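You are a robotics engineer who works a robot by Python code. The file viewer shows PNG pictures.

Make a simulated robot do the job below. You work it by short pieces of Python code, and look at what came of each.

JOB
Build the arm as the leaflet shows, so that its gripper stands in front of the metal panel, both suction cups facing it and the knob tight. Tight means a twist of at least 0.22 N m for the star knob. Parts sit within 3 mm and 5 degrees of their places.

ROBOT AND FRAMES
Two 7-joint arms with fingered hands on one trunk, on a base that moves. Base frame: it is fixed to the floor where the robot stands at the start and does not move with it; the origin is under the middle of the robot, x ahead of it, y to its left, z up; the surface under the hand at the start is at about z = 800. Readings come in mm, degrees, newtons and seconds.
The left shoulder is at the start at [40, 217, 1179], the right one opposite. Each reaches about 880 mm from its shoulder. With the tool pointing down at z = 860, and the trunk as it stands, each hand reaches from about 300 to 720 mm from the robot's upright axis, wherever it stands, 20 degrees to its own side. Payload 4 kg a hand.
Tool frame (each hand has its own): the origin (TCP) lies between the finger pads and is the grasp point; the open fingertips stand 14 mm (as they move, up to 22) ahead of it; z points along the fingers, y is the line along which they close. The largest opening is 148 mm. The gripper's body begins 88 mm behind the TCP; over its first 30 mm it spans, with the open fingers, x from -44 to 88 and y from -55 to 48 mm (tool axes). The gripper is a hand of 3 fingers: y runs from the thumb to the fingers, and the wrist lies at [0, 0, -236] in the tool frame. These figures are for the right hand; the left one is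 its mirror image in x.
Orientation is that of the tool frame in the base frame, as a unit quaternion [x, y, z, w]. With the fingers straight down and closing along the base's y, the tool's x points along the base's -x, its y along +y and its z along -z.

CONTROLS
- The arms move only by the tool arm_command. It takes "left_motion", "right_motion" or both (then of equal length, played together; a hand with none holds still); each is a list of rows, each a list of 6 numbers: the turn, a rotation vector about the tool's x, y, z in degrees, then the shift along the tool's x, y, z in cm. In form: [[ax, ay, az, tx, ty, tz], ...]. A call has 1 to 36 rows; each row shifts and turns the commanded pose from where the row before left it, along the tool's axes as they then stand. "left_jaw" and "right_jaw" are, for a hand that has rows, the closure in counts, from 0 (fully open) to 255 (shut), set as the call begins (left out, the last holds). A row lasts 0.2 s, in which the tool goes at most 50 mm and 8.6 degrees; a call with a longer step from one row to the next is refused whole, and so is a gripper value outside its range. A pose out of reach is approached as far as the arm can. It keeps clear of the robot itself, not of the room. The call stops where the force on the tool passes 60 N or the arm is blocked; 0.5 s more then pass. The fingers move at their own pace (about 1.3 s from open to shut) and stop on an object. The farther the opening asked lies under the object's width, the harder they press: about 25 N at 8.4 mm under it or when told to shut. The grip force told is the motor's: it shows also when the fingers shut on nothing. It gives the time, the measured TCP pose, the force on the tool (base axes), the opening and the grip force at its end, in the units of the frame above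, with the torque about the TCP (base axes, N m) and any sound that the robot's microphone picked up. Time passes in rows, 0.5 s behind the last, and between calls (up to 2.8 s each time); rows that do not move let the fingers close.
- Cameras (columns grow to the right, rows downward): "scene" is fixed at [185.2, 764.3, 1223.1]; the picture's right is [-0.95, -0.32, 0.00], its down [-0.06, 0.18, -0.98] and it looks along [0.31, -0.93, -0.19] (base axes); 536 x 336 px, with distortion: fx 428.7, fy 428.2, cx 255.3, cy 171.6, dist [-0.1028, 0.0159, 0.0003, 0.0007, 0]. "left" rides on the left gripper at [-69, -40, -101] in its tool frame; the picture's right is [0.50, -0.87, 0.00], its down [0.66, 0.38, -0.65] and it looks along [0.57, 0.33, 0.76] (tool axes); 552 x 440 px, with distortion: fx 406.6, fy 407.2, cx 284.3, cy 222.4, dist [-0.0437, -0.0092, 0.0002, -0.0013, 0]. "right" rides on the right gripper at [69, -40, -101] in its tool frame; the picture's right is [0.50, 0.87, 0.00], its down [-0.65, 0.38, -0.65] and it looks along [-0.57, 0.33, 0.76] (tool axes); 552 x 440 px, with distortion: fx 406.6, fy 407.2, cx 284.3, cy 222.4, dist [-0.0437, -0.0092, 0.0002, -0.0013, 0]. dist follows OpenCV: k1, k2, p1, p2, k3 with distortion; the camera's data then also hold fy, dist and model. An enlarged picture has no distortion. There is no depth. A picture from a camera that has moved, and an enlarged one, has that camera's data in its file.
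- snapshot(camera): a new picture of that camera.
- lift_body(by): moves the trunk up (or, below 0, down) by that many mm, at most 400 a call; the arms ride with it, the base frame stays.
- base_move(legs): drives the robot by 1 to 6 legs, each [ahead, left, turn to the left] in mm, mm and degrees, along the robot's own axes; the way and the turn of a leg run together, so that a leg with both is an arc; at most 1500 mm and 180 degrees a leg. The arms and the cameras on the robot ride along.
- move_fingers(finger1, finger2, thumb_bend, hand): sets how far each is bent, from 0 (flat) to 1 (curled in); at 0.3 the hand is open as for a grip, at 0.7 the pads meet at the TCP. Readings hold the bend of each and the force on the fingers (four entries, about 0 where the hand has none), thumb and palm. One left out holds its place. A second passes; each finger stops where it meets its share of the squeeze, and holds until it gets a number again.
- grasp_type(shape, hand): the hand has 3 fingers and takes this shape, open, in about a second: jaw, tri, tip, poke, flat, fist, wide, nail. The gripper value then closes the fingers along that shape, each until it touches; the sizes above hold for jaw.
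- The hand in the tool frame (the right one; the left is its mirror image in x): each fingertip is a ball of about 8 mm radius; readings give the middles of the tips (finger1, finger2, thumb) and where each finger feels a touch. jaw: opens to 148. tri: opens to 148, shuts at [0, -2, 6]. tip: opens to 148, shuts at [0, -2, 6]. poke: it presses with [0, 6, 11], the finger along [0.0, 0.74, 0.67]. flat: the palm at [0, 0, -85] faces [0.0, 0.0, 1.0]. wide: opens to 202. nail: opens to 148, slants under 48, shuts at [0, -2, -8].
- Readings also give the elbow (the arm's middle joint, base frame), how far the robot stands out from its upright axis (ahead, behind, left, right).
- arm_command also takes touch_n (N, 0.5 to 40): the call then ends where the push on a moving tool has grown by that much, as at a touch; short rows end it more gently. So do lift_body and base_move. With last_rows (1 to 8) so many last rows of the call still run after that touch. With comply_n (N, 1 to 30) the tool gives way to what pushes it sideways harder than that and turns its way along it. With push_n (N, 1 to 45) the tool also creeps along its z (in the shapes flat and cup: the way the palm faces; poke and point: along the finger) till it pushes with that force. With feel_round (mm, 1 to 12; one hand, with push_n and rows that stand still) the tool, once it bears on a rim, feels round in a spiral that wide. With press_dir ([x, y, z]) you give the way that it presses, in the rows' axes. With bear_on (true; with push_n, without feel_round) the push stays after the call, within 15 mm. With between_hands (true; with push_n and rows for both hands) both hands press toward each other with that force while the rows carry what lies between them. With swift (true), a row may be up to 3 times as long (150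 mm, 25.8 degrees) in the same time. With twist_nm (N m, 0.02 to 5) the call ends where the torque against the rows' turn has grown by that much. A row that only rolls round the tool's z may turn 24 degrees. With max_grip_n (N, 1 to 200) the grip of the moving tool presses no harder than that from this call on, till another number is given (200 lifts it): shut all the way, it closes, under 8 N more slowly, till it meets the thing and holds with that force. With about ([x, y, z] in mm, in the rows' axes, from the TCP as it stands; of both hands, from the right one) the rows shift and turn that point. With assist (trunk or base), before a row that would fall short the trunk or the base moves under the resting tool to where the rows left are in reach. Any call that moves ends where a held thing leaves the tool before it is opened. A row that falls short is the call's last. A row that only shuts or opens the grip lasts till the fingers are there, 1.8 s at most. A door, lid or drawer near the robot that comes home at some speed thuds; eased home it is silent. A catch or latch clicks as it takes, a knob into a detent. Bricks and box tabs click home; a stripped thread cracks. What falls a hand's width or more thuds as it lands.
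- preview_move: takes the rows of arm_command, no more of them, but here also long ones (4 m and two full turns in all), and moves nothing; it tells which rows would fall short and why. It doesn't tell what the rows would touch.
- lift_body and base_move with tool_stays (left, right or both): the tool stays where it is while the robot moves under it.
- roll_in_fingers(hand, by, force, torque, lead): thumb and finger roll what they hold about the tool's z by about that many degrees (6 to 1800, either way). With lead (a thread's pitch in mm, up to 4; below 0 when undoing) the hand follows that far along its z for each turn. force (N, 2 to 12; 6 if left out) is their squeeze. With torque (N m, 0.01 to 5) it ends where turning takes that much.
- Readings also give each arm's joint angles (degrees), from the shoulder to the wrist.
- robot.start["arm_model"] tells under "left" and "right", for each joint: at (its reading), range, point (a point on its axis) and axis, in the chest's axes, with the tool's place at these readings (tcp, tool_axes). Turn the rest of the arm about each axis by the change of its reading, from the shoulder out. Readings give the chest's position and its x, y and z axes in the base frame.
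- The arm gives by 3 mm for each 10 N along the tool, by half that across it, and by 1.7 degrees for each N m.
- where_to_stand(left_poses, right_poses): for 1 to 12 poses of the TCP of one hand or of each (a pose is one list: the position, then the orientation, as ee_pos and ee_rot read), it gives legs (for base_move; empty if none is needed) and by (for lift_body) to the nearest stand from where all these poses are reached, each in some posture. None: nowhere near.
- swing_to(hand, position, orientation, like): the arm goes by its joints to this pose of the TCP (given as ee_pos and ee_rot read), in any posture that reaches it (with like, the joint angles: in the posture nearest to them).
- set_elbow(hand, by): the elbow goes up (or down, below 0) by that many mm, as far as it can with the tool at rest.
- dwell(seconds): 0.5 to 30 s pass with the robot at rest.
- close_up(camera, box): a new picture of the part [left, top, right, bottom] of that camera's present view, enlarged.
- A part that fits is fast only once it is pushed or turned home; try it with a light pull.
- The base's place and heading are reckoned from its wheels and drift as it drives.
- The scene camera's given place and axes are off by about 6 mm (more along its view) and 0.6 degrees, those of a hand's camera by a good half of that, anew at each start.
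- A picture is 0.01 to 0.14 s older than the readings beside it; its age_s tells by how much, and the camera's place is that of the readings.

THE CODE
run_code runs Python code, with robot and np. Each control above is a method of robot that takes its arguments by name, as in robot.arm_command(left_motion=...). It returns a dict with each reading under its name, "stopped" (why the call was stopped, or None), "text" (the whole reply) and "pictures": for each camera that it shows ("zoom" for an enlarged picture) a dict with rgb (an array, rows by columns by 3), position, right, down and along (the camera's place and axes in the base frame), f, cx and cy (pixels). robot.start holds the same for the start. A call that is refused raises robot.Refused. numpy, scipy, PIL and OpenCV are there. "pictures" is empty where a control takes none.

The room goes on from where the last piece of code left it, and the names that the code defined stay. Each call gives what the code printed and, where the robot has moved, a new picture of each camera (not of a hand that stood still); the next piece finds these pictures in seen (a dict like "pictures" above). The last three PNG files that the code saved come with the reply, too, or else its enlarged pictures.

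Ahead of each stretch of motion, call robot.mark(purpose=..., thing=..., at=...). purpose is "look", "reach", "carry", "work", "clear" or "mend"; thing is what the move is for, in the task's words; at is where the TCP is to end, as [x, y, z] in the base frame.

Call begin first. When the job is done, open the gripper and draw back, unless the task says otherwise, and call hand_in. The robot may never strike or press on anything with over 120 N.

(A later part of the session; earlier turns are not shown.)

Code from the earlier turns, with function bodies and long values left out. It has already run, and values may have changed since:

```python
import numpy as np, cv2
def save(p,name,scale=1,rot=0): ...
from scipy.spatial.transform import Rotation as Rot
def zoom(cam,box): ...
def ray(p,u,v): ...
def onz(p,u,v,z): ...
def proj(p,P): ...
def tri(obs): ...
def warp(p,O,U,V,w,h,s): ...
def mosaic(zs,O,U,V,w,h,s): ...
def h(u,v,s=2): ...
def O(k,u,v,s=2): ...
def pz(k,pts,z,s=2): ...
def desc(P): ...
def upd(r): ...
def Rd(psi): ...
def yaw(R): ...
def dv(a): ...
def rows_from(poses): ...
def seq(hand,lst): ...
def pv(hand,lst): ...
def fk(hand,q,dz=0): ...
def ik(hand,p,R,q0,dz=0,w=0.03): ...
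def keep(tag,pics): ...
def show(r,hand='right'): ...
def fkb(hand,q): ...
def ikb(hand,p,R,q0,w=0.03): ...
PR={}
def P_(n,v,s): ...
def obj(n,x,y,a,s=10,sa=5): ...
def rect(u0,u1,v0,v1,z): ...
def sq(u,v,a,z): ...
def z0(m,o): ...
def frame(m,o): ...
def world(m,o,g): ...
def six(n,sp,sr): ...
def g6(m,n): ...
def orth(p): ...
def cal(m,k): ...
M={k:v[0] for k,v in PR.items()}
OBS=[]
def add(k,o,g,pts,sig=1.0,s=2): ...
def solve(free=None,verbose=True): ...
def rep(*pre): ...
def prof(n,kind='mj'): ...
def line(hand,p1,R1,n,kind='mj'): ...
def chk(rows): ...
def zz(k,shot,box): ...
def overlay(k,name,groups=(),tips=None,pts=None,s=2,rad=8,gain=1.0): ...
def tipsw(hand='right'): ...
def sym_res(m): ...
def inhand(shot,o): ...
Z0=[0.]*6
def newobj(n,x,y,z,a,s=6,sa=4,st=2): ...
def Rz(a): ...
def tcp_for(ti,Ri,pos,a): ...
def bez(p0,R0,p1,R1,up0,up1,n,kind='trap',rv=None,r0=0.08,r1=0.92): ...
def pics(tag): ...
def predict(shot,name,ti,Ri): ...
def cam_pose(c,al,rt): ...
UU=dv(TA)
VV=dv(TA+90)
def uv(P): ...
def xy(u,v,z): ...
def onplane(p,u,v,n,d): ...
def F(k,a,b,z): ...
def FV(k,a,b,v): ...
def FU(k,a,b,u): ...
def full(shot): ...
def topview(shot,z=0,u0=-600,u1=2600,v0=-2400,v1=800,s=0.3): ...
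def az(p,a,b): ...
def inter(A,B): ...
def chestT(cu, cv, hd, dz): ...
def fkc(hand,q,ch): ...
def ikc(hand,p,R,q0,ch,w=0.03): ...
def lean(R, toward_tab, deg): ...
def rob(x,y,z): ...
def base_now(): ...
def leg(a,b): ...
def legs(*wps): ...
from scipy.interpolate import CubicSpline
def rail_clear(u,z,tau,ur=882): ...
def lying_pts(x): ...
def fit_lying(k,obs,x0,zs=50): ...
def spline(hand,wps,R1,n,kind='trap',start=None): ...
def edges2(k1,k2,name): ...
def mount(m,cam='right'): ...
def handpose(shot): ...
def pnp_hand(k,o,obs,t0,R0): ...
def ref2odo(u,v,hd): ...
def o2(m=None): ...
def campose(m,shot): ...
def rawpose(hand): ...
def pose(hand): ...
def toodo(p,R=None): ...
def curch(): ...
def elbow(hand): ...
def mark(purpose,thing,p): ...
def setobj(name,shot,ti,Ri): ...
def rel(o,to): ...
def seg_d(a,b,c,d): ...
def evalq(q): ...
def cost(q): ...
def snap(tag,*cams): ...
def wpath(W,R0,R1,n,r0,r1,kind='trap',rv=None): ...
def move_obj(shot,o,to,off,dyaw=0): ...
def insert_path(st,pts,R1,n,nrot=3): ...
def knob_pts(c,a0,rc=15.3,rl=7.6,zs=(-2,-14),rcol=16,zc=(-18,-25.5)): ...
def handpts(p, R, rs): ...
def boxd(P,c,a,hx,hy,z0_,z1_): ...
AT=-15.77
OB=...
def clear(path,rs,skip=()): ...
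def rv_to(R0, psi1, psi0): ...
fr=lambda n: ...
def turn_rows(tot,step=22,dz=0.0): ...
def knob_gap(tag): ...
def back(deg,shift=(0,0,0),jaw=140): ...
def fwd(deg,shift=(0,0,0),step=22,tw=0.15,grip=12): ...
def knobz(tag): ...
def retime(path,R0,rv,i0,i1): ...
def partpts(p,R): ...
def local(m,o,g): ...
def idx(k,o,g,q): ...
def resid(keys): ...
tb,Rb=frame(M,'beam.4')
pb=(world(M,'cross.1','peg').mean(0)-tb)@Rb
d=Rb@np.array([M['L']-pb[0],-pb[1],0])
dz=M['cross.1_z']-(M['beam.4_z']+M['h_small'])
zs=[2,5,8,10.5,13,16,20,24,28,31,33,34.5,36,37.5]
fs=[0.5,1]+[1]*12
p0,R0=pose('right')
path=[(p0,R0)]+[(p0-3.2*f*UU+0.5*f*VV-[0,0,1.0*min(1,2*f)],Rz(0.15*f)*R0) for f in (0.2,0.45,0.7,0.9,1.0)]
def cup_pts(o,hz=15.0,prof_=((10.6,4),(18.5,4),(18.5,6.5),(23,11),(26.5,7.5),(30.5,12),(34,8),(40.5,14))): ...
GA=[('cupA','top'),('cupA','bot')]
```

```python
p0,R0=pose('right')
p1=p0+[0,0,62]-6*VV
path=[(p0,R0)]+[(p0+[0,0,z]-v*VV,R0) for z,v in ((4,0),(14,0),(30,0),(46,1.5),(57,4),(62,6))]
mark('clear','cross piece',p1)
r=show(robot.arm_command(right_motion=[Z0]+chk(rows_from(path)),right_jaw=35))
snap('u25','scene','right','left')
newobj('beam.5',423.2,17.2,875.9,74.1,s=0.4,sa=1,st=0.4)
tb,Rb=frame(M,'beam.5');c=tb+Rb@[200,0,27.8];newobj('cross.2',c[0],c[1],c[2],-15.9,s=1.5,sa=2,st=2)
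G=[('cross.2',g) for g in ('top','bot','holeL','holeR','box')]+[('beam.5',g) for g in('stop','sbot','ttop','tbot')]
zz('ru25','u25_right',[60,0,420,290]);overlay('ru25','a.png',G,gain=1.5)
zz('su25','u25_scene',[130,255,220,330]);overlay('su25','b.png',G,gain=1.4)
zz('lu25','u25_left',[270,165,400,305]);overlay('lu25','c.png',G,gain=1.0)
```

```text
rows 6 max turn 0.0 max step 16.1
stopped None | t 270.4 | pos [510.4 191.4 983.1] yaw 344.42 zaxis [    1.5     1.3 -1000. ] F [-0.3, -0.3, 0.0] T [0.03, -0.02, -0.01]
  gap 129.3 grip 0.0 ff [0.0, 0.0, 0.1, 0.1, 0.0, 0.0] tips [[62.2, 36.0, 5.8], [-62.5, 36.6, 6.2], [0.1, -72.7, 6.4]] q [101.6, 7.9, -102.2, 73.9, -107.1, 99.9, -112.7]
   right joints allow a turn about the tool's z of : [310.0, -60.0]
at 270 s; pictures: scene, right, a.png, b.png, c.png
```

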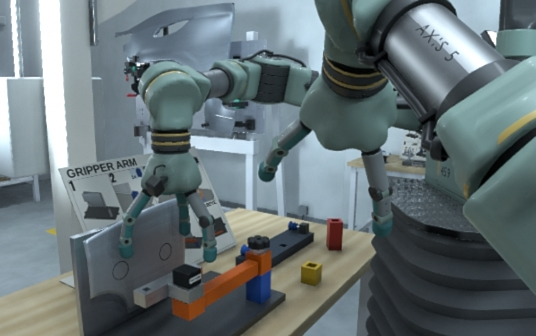

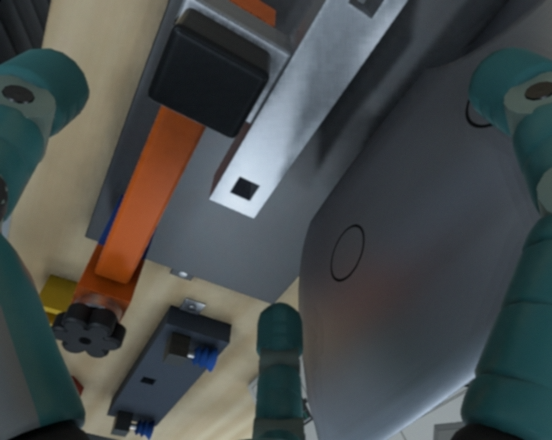

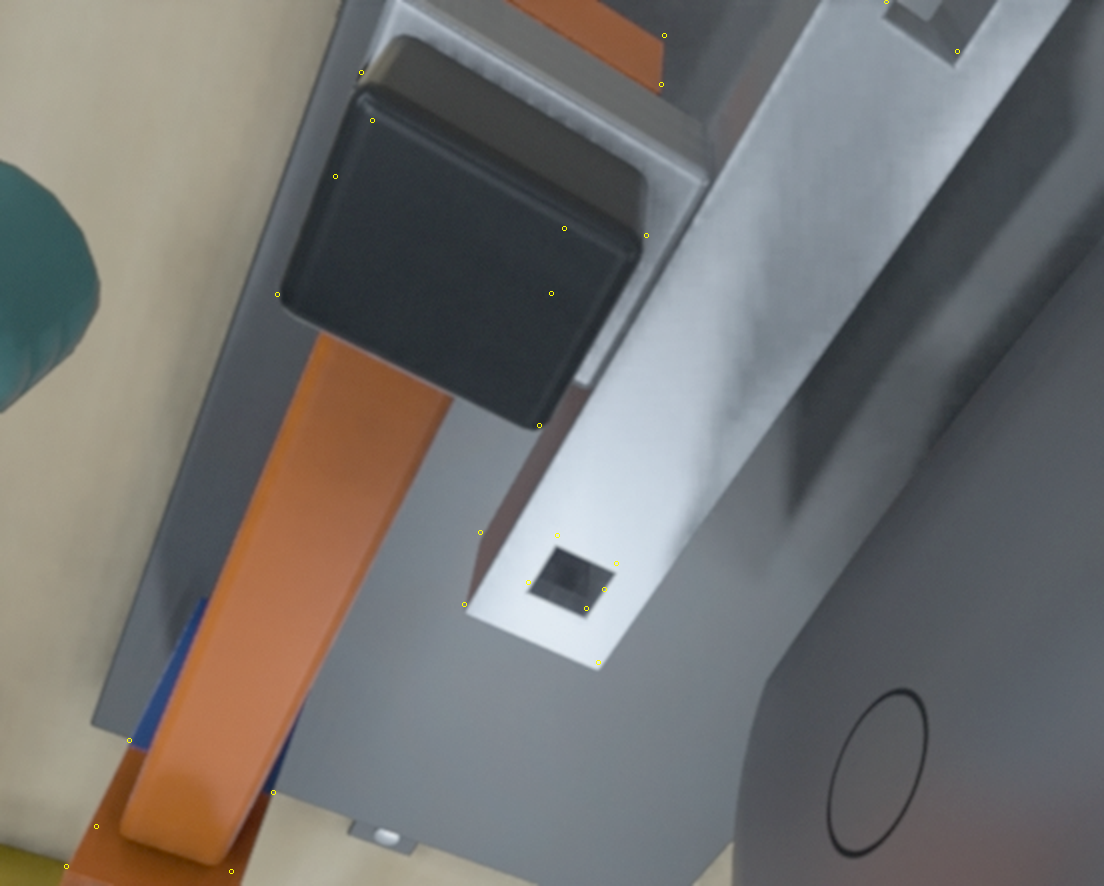

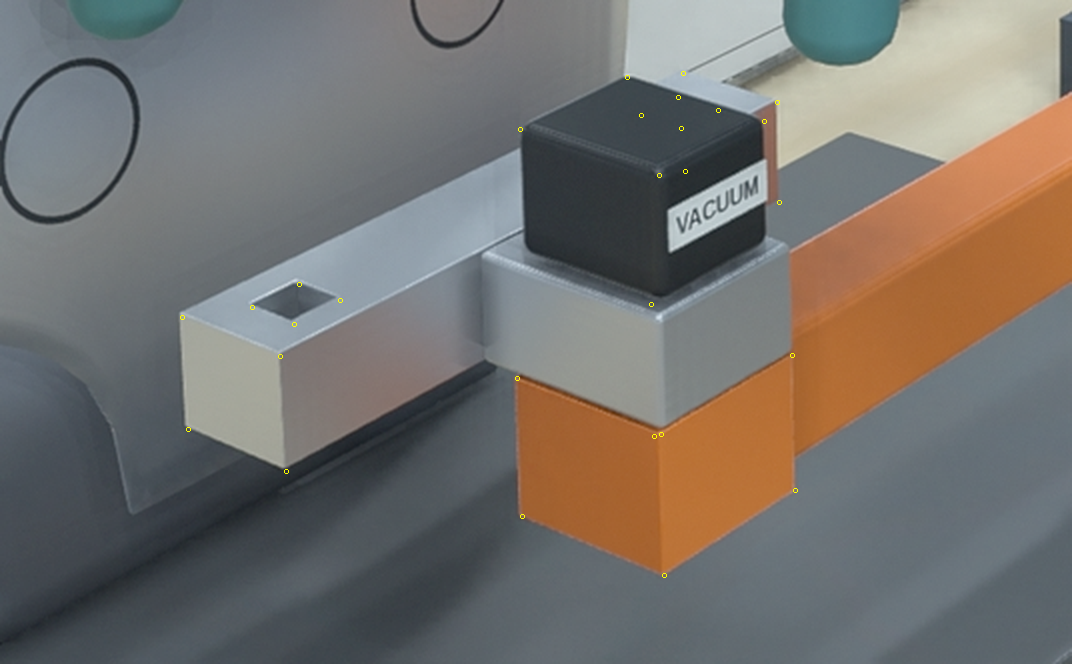

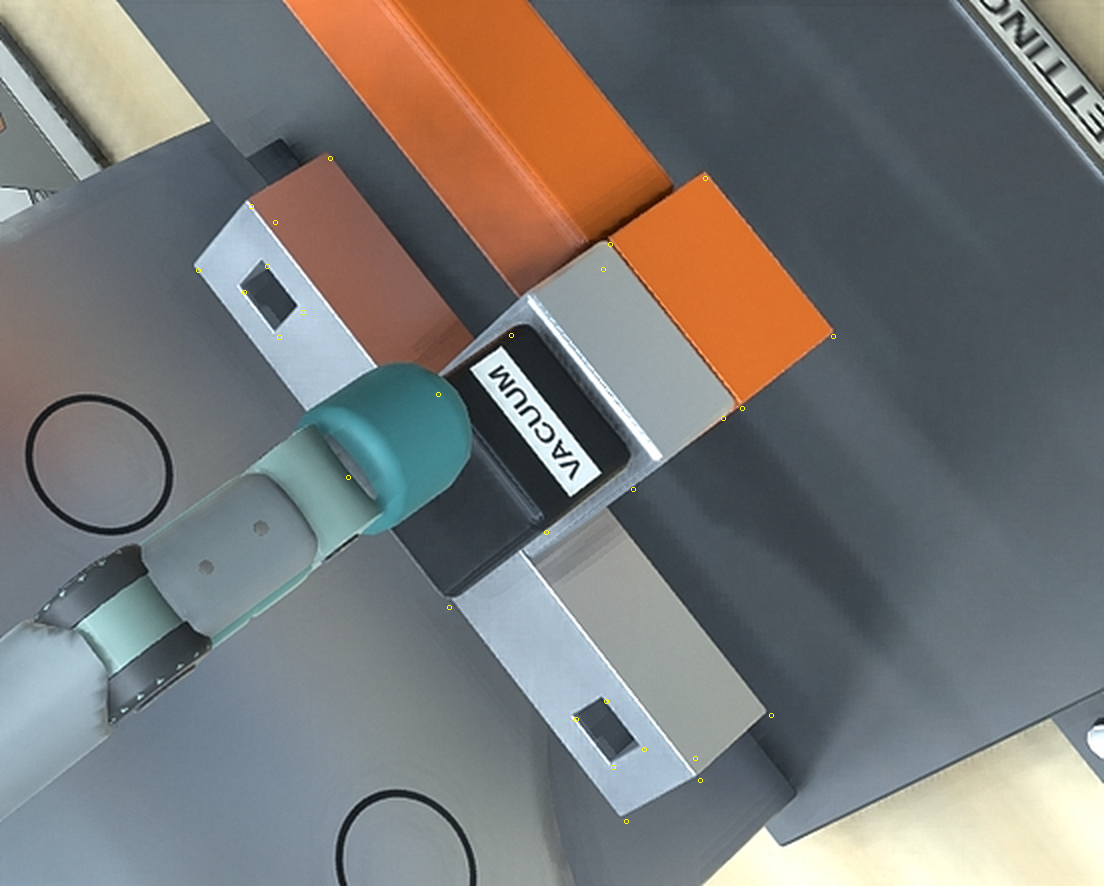

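```python
add('su25','beam.5','stop',[(516,377),(661,433),(792,354)],1.0)
add('su25','beam.5','sbot',[(520,515),(664,574),(795,488)],1.0)
add('su25','cross.2','top',[(180,314),(279,353),(777,101),(683,72)],1.0)
add('su25','cross.2','bot',[(186,426),(285,467),(778,202)],1.0)
add('su25','cross.2','holeL',[(249,303),(297,280),(339,297),(292,320)],1.0)
add('lu25','beam.5','sbot',[(705,171),(833,330)],1.0);add('lu25','beam.5','stop',[(609,238),(741,404)],1.0)
add('lu25','cross.2','top',[(194,265),(247,201),(696,775),(621,816)],1.0)
add('lu25','cross.2','bot',[(328,153),(767,710)],1.0)
add('lu25','cross.2','holeR',[(262,260),(238,287),(274,332),(299,306)],1.0)
add('lu25','cross.2','holeL',[(602,696),(571,715),(609,763),(640,744)],1.0)
add('ru25','cross.2','top',[(464,612),(598,670)],1.0)
add('ru25','cross.2','holeR',[(556,546),(617,572),(586,619),(526,592)],1.0)
add('ru25','cross.2','holeL',[(884,15),(956,66)],1.0)
zz('lu25b','u25_left',[205,10,325,110]);overlay('lu25b','a.png',[('post','ptop'),('post','pbot'),('blue.7','bot'),('beam.5','ttop'),('beam.5','tbot')],gain=1.2)
snap('u25x','scene');zz('su25k','u25x_scene',[120,225,240,330]);edges2('su22','su25k','b.png')
zz('su25p','u25x_scene',[50,175,230,336]);overlay('su25p','c.png',gain=1.2)
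```

```text
at 270 s; pictures: a.png, b.png, c.png
```

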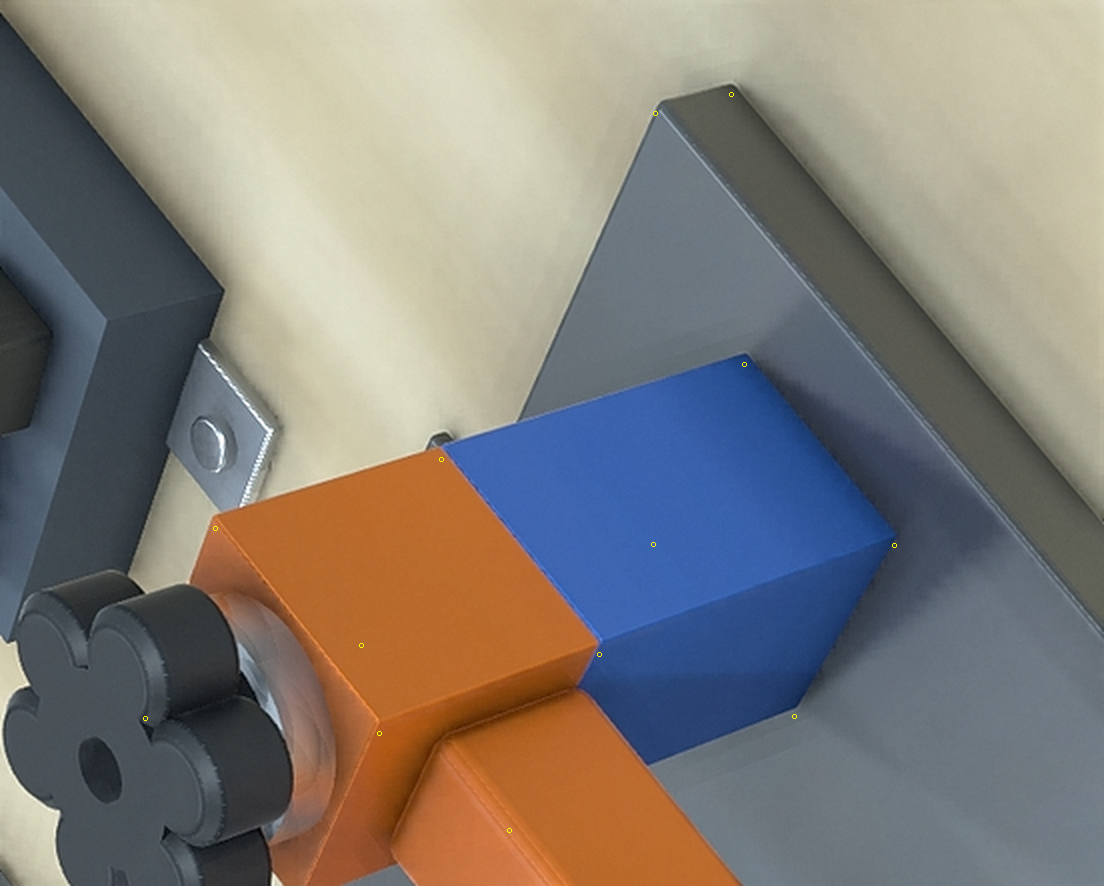

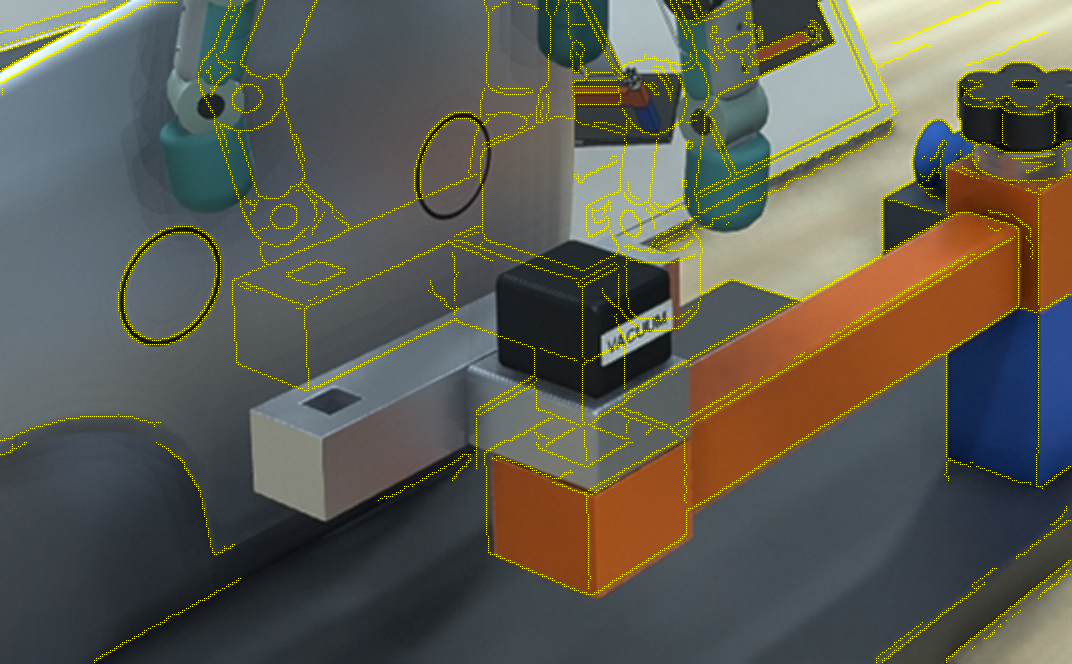

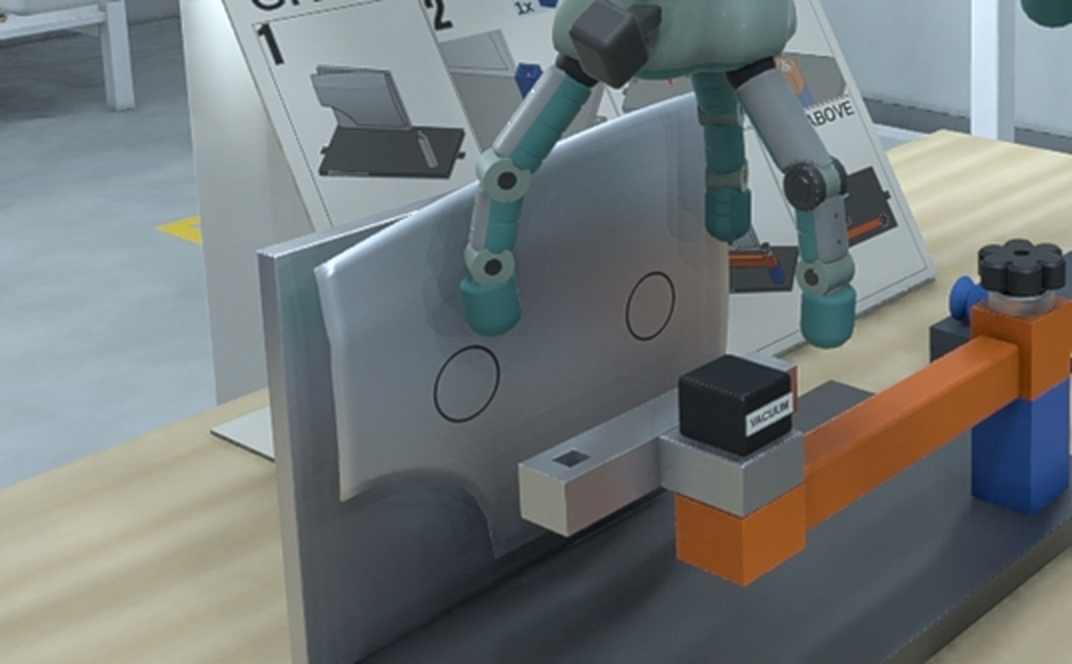

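```python
add('lu25b','post','ptop',[(659,103)],1.0);add('lu25b','post','pbot',[(735,84)],1.0)
add('lu25b','blue.7','bot',[(747,352),(897,537),(798,707)],1.0)
add('lu25b','beam.5','ttop',[(215,516),(380,721)],1.0);add('lu25b','beam.5','tbot',[(441,448),(599,643)],1.0)
for i in range(3): PR['u25_left_p%d'%i]=(0,1.5);PR['u25_right_p%d'%i]=(0,1.5)
solve(free=lambda n:n.startswith(('u25_','beam.5','cross.2')),verbose=False)
resid(('su25','lu25','lu25b','ru25'))
rel('beam.5','post');rel('cross.2','beam.5');rel('cross.2','post')
HR=world(M,'cross.2','holeR').mean(0);HL=world(M,'cross.2','holeL').mean(0);print(uv(HR),uv(HL))
print('hand by cameras',uv(handpose('u25_right')[0]),'by readings',uv(pose('right')[0]))
X,e=tri([(cal(M,'su25p'),*h(650,305)),(cal(M,'lu25'),*h(99,464)),(cal(M,'ru25'),*h(878,773))]);print('ring R',uv(X),e)
X,e=tri([(cal(M,'su25p'),*h(467,384)),(cal(M,'lu25'),*h(406,863))]);print('ring L',uv(X),e)
# panel top edge: rays of the scene picture cut with planes u=const, projected in the right and left pictures
ps=full('u8_scene');cand=[]
for px in [(176,198.5),(150,208),(120,222)]:
    d=ray(ps,*px);o=np.array(ps['position'])
    for U in (505,515,525,535): P=o+d*(U-o@UU)/(d@UU);cand.append(P);print(px,U,uv(P).round(0))
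zz('ru25p','u25_right',[252,200,552,440]);overlay('ru25p','a.png',pts=cand,gain=1.3)
zz('lu25p','u25_left',[150,180,400,380]);overlay('lu25p','b.png',pts=cand,gain=0.8)
```

```text
beam.5 in post [-0.  -0.1 60.2] rot [-0.01, -0.01, 89.81]
cross.2 in beam.5 [199.8  -0.6  27.9] rot [-0.02, -0.04, -89.99]
cross.2 in post [  1.2 199.7  88. ] rot [0.01, -0.05, -0.18]
[443.2 281.  925.5] [443.6 380.8 925.5]
hand by cameras [439.8 321.6 983. ] by readings [439.2 322.9 983.1]
ring R [503.2 281.4 941. ] [np.float64(0.3666695512713294), np.float64(0.2537450732756403), np.float64(0.28405710455628347)]
ring L [504.  380.8 940. ] [np.float64(0.2575625882242722), np.float64(0.2575625882242428)]
(176, 198.5) 505 [ 505.  248. 1032.]
(176, 198.5) 515 [ 515.  238. 1028.]
(176, 198.5) 525 [ 525.  228. 1024.]
(176, 198.5) 535 [ 535.  218. 1021.]
(150, 208) 505 [ 505.  311. 1028.]
(150, 208) 515 [ 515.  302. 1025.]
(150, 208) 525 [ 525.  293. 1021.]
(150, 208) 535 [ 535.  284. 1017.]
(120, 222) 505 [ 505.  374. 1020.]
(120, 222) 515 [ 515.  367. 1016.]
(120, 222) 525 [ 525.  359. 1012.]
(120, 222) 535 [ 535.  351. 1008.]
at 270 s; pictures: a.png, b.png
```

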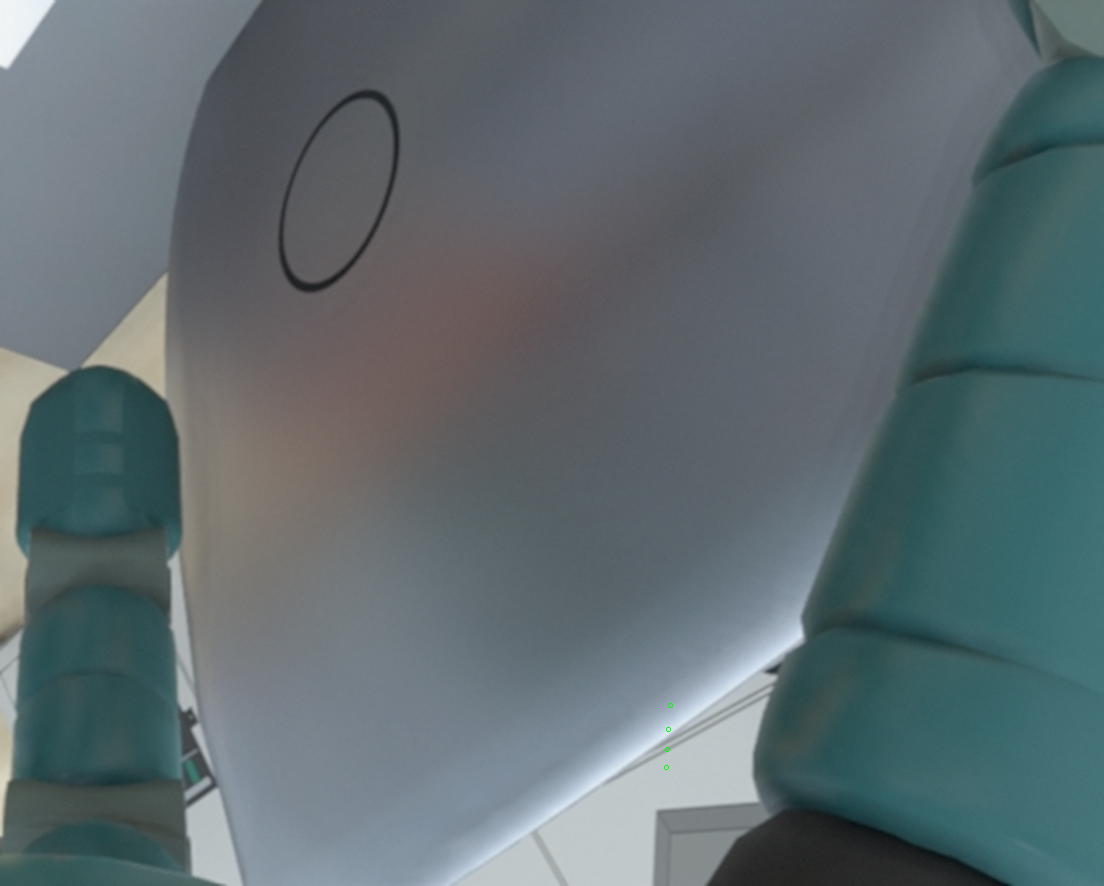

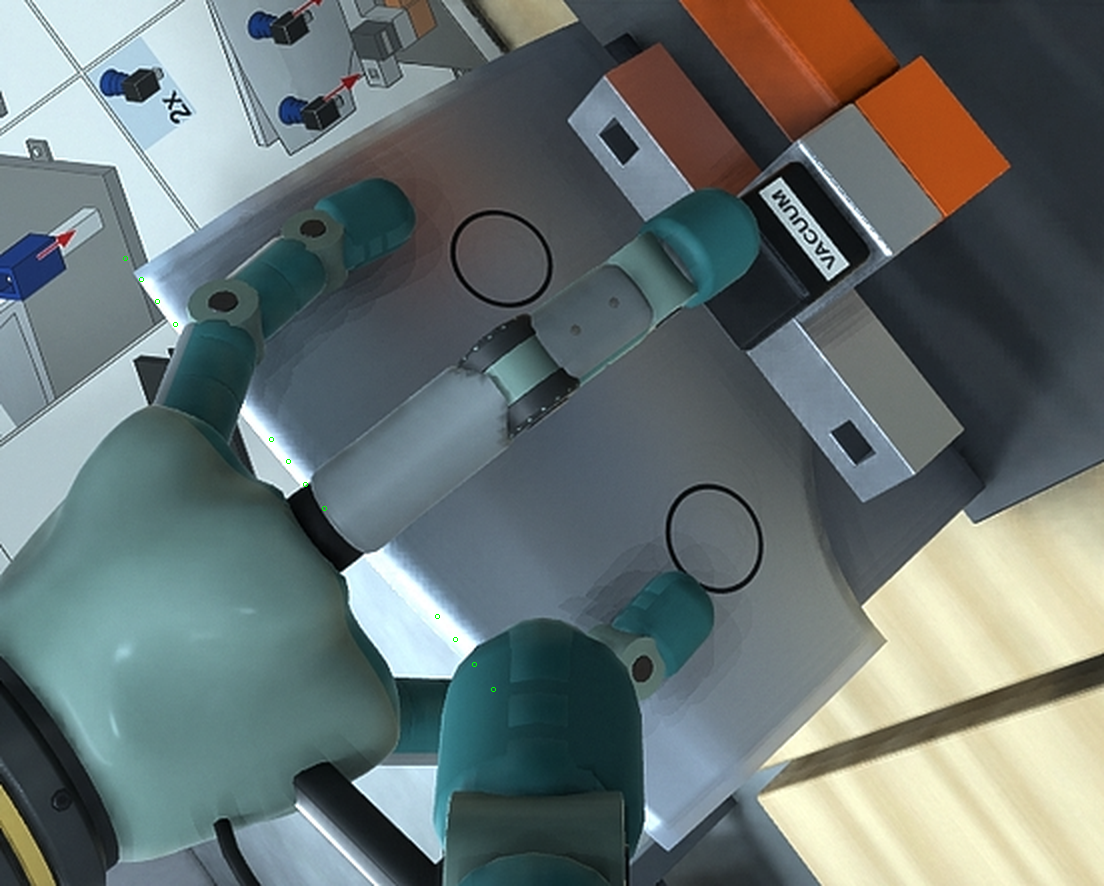

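```python
def handpts(p,R,rs):
    out=[]
    for a,r in zip((30,150,270),rs):
        d=np.array([np.cos(np.radians(a)),np.sin(np.radians(a)),0]);ez=np.array([0,0,1.])
        ch=[38*d-95*ez,(43+0.55*r)*d-46*ez,(19+0.8*r)*d-10*ez,r*d+6*ez]
        for A,B in zip(ch[:-1],ch[1:]):
            for t in np.linspace(0,1,5): out.append(np.r_[p+R.apply(A+(B-A)*t),12 if B[2]<0 else 12-4*t])
    out.append(np.r_[p+R.apply([0,0,-125]),48]);out.append(np.r_[p+R.apply([76,-44,-110]),22])
    return np.array(out)
for k in ('box','stem','bar'): OB.pop(k,None)
OB['panel']=(xy(533,337,0),AT,30,100,800,1029)
OB['box']=(xy(405.3,331,0),AT,17,14,925,951);OB['stem']=(xy(408,331,0),AT,22.5,17.5,903,925.5);OB['bar']=(xy(443.3,331,0),AT,12.8,65,903,925.5)
OB['leaflet']=(xy(730,150,0),AT,92,262,800,1065)
zz('lu25c','u25_left',[165,25,225,85])
newobj('cupB.1',M['cupB_x'],M['cupB_y'],826.2,M['cupB_a'],s=2,sa=2,st=1.5)
overlay('lu25c','a.png',[('cupB.1','top'),('cupB.1','bot')],gain=1.3)
zz('ru25c','u25_right',[150,315,230,379]);overlay('ru25c','b.png',[('cupB.1','top'),('cupB.1','bot')],gain=1.6)
def cup_grasp(t,a,psi,lean_=-7,hz=18.5,yc=-12.0):
    R=Rot.from_rotvec(np.radians(lean_)*dv(a+90)[:3] if len(dv(0))==3 else np.radians(lean_)*np.r_[dv(a+90),0])*Rd(a+psi)
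    return np.array(t)+[0,0,hz]-R.apply([0,yc,6]),R
tB=np.array([M['cupB_x'],M['cupB_y'],826.2])
PG,RG=cup_grasp(tB,AT,270);print(uv(PG),RG.as_matrix()[:,2],uv(RG.as_matrix()[:,2]))
PDR,_=cup_grasp(HR,AT,270);PDL,RL=cup_grasp(HL,AT,90)
print('at R closed',end=' ');clear([(PDR,RG)],(10,10,29));print('at R open',end=' ');clear([(PDR,RG)],(20,20,38))
print('at L closed',end=' ');clear([(PDL,RL)],(10,10,29));print('at L open',end=' ');clear([(PDL,RL)],(20,20,38))
print('at B',end=' ');clear([(PG,RG)],(38,38,38))
```

```text
[497.5 -26.1 850.7] [ 0.1 -0.  -1. ] [ 0.1 -0.  -1. ]
at R closed {'panel': (12.4, 0), 'box': (9.7, 0), 'stem': (19.3, 0), 'bar': (9.6, 0)}
at R open {'beam': (31.3, 0), 'panel': (7.7, 0), 'box': (8.9, 0), 'stem': (15.4, 0), 'bar': (10.4, 0)}
at L closed {'panel': (12.1, 0), 'box': (10.0, 0), 'stem': (19.4, 0), 'bar': (9.6, 0)}
at L open {'panel': (7.3, 0), 'box': (9.3, 0), 'stem': (15.5, 0), 'bar': (10.2, 0)}
at B {'tray': (10.2, 0), 'cupB': (7.4, 0), 'cupBb': (6.9, 0), 'table': (32.5, 0)}
at 270 s; pictures: a.png, b.png
```

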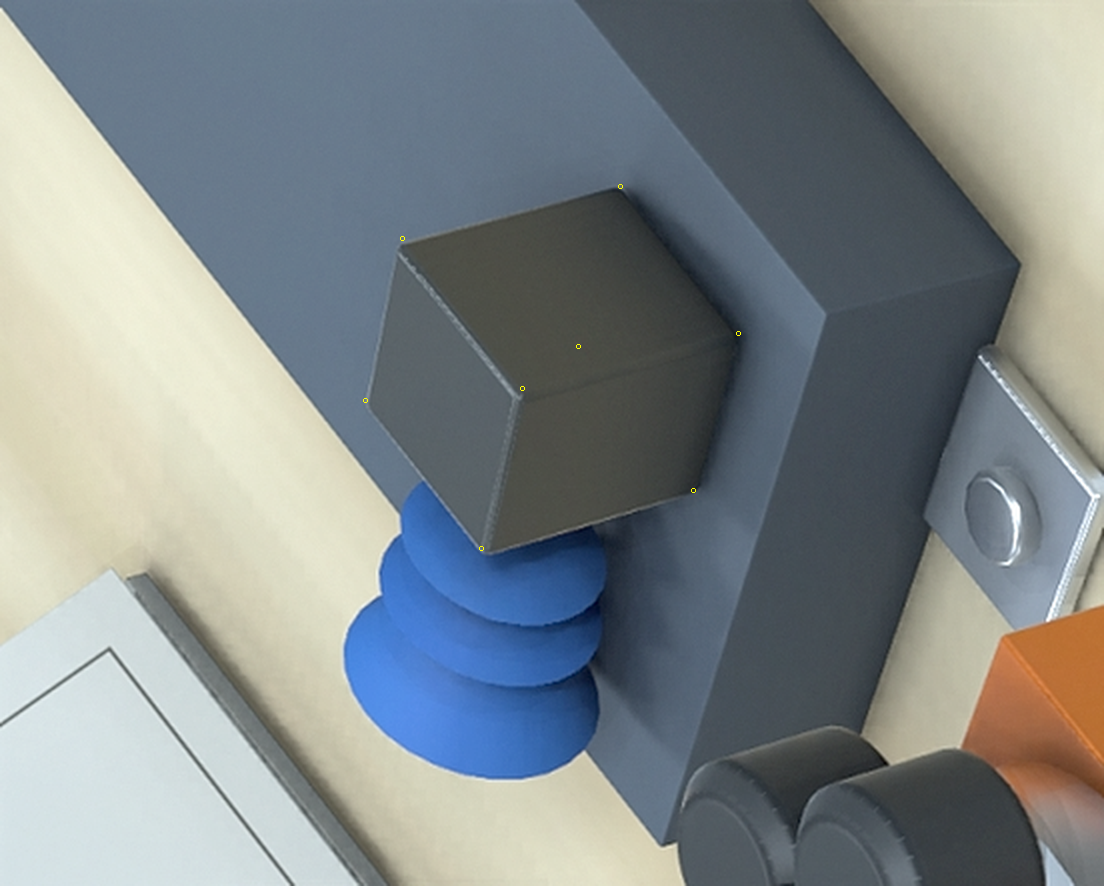

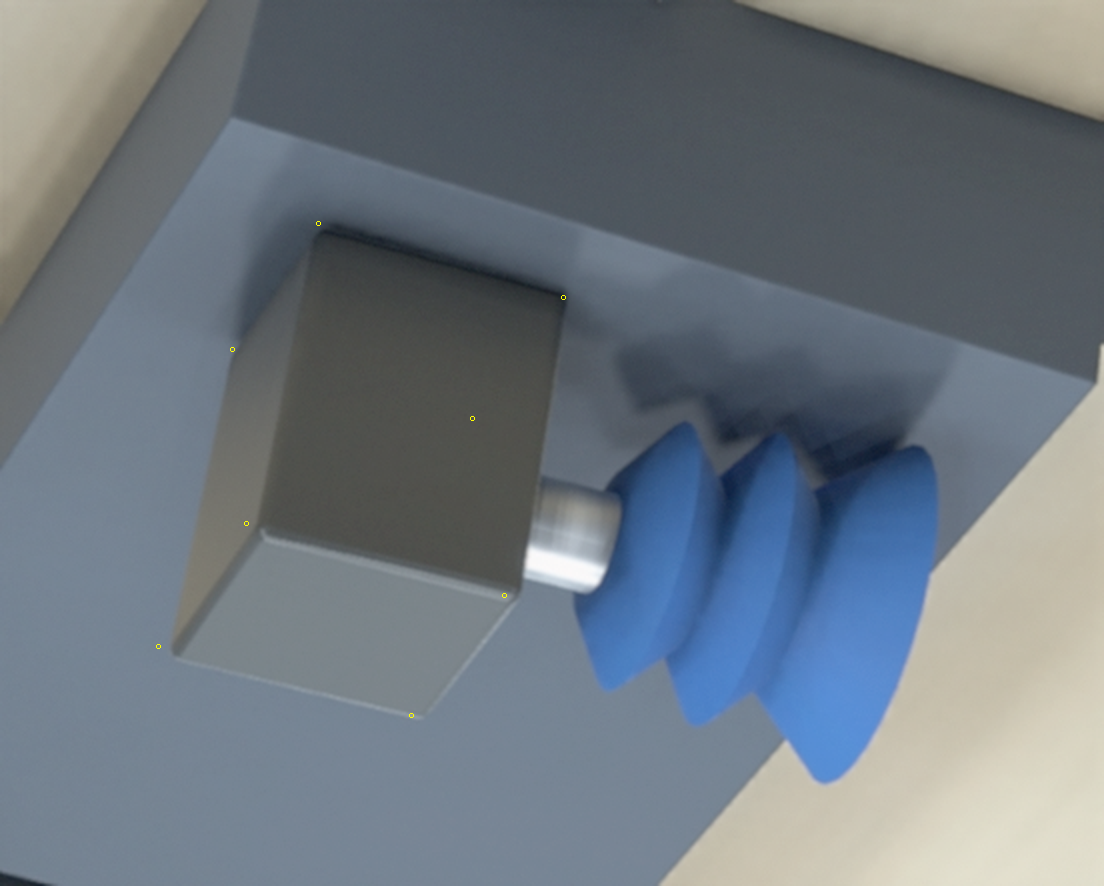

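```python
p0,R0=pose('right')
tB=np.array([M['cupB_x'],M['cupB_y'],826.3])+0.8*UU
PG,RG=cup_grasp(tB,AT,270,-6)
PH=PG+[0,0,24];uh=uv(PH)
W=np.array([p0,xy(438,290,997),xy(440,200,1003),xy(456,110,992),xy(482,20,955),xy(495,-18,910),PH])
s=np.r_[0,np.cumsum(np.linalg.norm(np.diff(W,axis=0),axis=1))];L=s[-1]
d0=(W[1]-W[0]);d0=d0/np.linalg.norm(d0)
fp=CubicSpline(s,W,bc_type=((1,d0),(1,[0,0,-1.])))
st=np.r_[4,11,19,26,np.full(9,31.),27,22,16,10,4];st*=L/st.sum()
rv=(RG*R0.inv()).as_rotvec();w=np.r_[0,0,0,0,0.4,0.8,np.ones(9),0.8,0.4,0];sr=np.cumsum(w)/w.sum()
path=[(p0,R0)]+[(fp(x),Rot.from_rotvec(rv*y)*R0) for x,y in zip(np.cumsum(st),sr)]
rows=chk(rows_from(path));clear(path[:5],(72,72,72));clear(path[4:],(38,38,38))
print([uv(p).round(0).tolist() for p,_ in path]);print(robot.preview_move(right_motion=rows)['text'][:100])
```

```text
rows 18 max turn 7.9 max step 31.4
{'panel': (10.3, 0), 'box': (25.5, 0)}
{'tray': (32.6, 14), 'cupB': (13.4, 14), 'cupBb': (9.9, 14), 'panel': (16.0, 2), 'knob': (30.0, 6)}
[[439.0, 323.0, 983.0], [439.0, 319.0, 985.0], [439.0, 309.0, 989.0], [438.0, 292.0, 996.0], [438.0, 267.0, 1002.0], [438.0, 236.0, 1005.0], [440.0, 205.0, 1003.0], [443.0, 174.0, 1001.0], [448.0, 144.0, 998.0], [455.0, 114.0, 993.0], [463.0, 85.0, 986.0], [471.0, 57.0, 976.0], [479.0, 30.0, 962.0], [486.0, 6.0, 944.0], [492.0, -11.0, 923.0], [496.0, -21.0, 904.0], [498.0, -25.0, 889.0], [498.0, -26.0, 879.0], [498.0, -26.0, 875.0]]
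every row is in reach
right fingertips at the last pose, as now bent (base frame): [[585.0, -231.0,
at 270 s; pictures: scene
```

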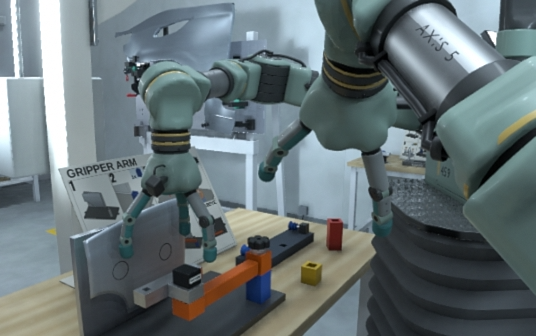

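```python
mark('reach','suction cup',PG)
r=show(robot.arm_command(right_motion=rows,right_jaw=150,max_grip_n=15))
snap('u26','scene','right','left')
GB=[('cupB.1','top'),('cupB.1','bot'),('tray','top')]
zz('ru26','u26_right',[130,20,400,235]);overlay('ru26','a.png',GB,tips=tipsw(),gain=1.6)
zz('lu26','u26_left',[130,0,250,100]);overlay('lu26','b.png',GB,tips=tipsw(),gain=1.2)
```

```text
stopped None | t 275.2 | pos [ 474.6 -162.1  877.1] yaw 254.12 zaxis [ 102.9  -34.6 -994.1] F [0.7, -0.8, -0.5] T [0.01, 0.0, 0.0]
  gap 60.2 grip 0.1 ff [0.1, 0.1, 0.0, 0.0, 0.1, 0.0] tips [[33.2, 19.1, 5.9], [-32.4, 18.6, 6.0], [-0.6, -38.1, 6.2]] q [88.4, 64.1, -101.7, 124.2, -133.7, 96.3, -22.9]
   right joints allow a turn about the tool's z of : [220.0, -160.0]
at 275 s; pictures: scene, right, a.png, b.png
```

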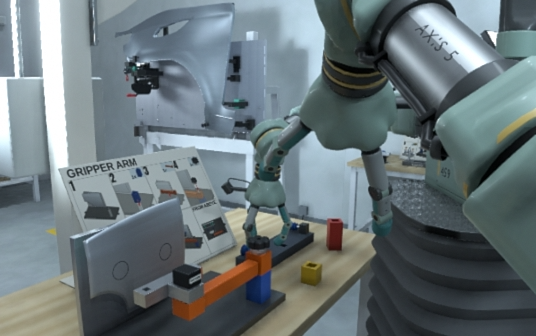

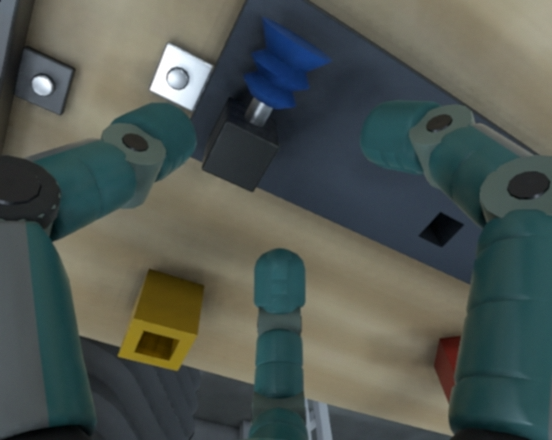

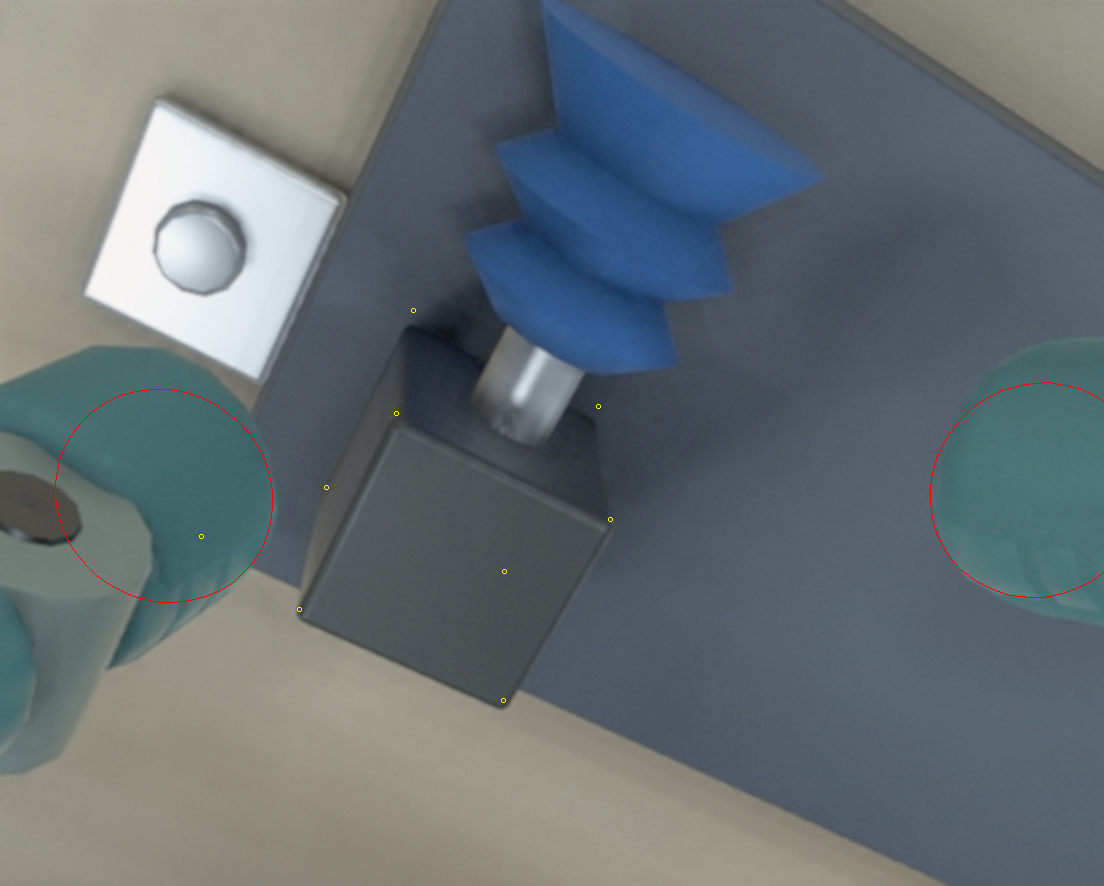

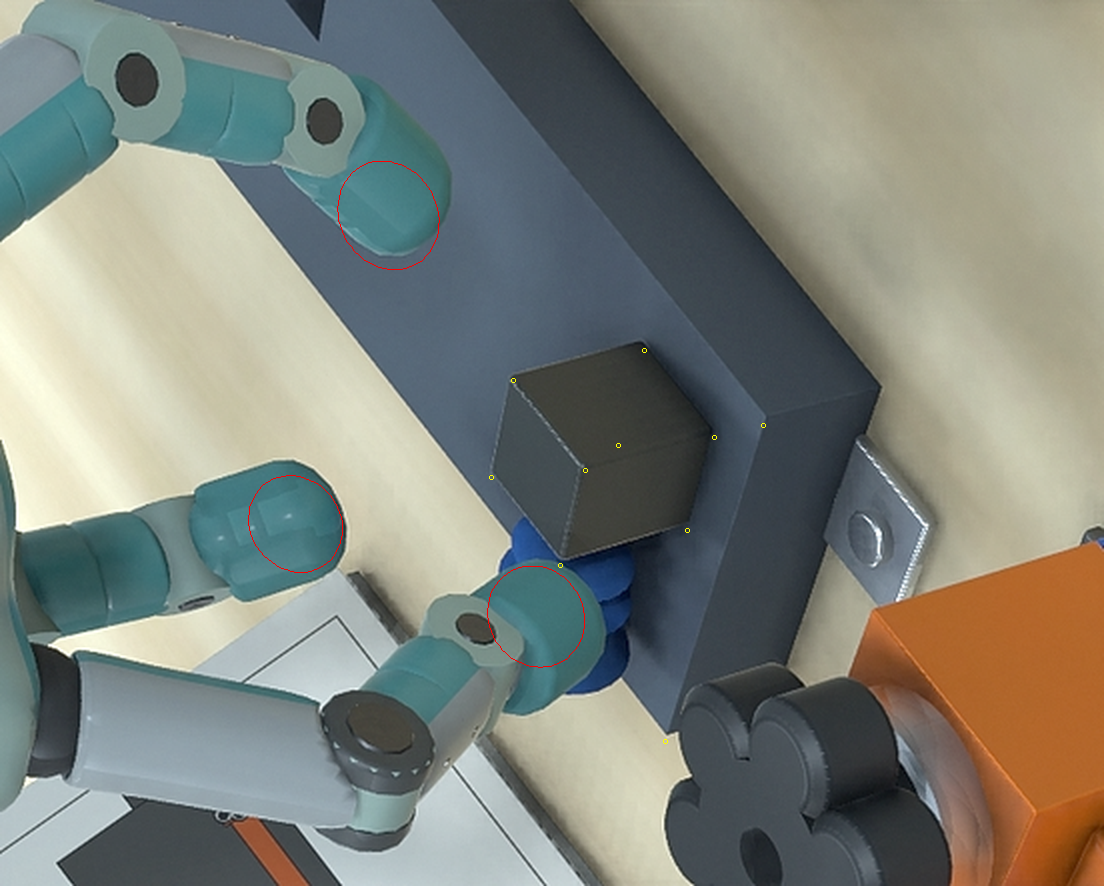

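```python
add('lu25c','cupB.1','top',[(399,245),(521,398),(484,555),(365,405)],1.2)
add('lu25c','cupB.1','bot',[(619,185),(740,336),(697,488)],1.2)
add('ru25c','cupB.1','top',[(261,531),(520,597),(424,719),(171,655)],1.5)
add('ru25c','cupB.1','bot',[(320,229),(567,298)],1.5)
add('ru26','cupB.1','top',[(398,424),(613,527),(505,712),(297,617)],1.2)
add('ru26','cupB.1','bot',[(405,322),(597,421)],1.5)
add('ru25c','tray','top',[(232,119),(1096,381)],2);add('lu25c','tray','top',[(827,314),(664,846)],1.5)
zz('ru26f','u26_right',[0,0,552,440])
for i in range(3): PR['u26_right_p%d'%i]=(0,1.2)
solve(free=lambda n:n.startswith(('u26_right','cupB.1','cb_','h_cb')),verbose=False)
resid(('lu25c','ru25c','ru26'))
print({k:round(float(M[k]),2) for k in M if k.startswith(('cupB.1','cb_','h_cb','u26_right'))})
hp,hR=handpose('u26_right');print(uv(hp),uv(pose('right')[0]))
t,Rc=frame(M,'cupB.1');gp=t+Rc@[0,0,18.5];print('grip point in tool',hR.inv().apply(gp-hp),'block axes in tool',(hR.inv().as_matrix()@Rc).round(3).tolist())
overlay('ru26','a.png',GB,gain=1.6);overlay('ru26f','b.png',GB+[('yel','top'),('yel','bot')],gain=1.6)
```

```text
ru25c tray top 3 [-4.7  1.1]
ru25c tray top 2 [-4.7  2.8]
lu25c tray top 3 [-3.2 -0.7]
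lu25c tray top 2 [-3.7 -0.8]
{'cb_u': 10.65, 'cb_v': 10.58, 'h_cb': 27.38, 'cupB.1_x': 475.85, 'cupB.1_y': -149.23, 'cupB.1_z': 826.03, 'cupB.1_a': -15.85, 'cupB.1_rx': -0.06, 'cupB.1_ry': 1.76, 'u26_right_p0': 0.61, 'u26_right_r0': 0.01, 'u26_right_p1': -1.61, 'u26_right_r1': 0.01, 'u26_right_p2': -0.01, 'u26_right_r2': 0.01}
[501.6 -27.9 876. ] [500.8 -27.1 877.1]
grip point in tool [ -5.9 -13.7  30.9] block axes in tool [[0.99, 0.001, 0.139], [0.001, -1.0, 0.004], [0.139, -0.004, -0.99]]
at 275 s; pictures: a.png, b.png
```

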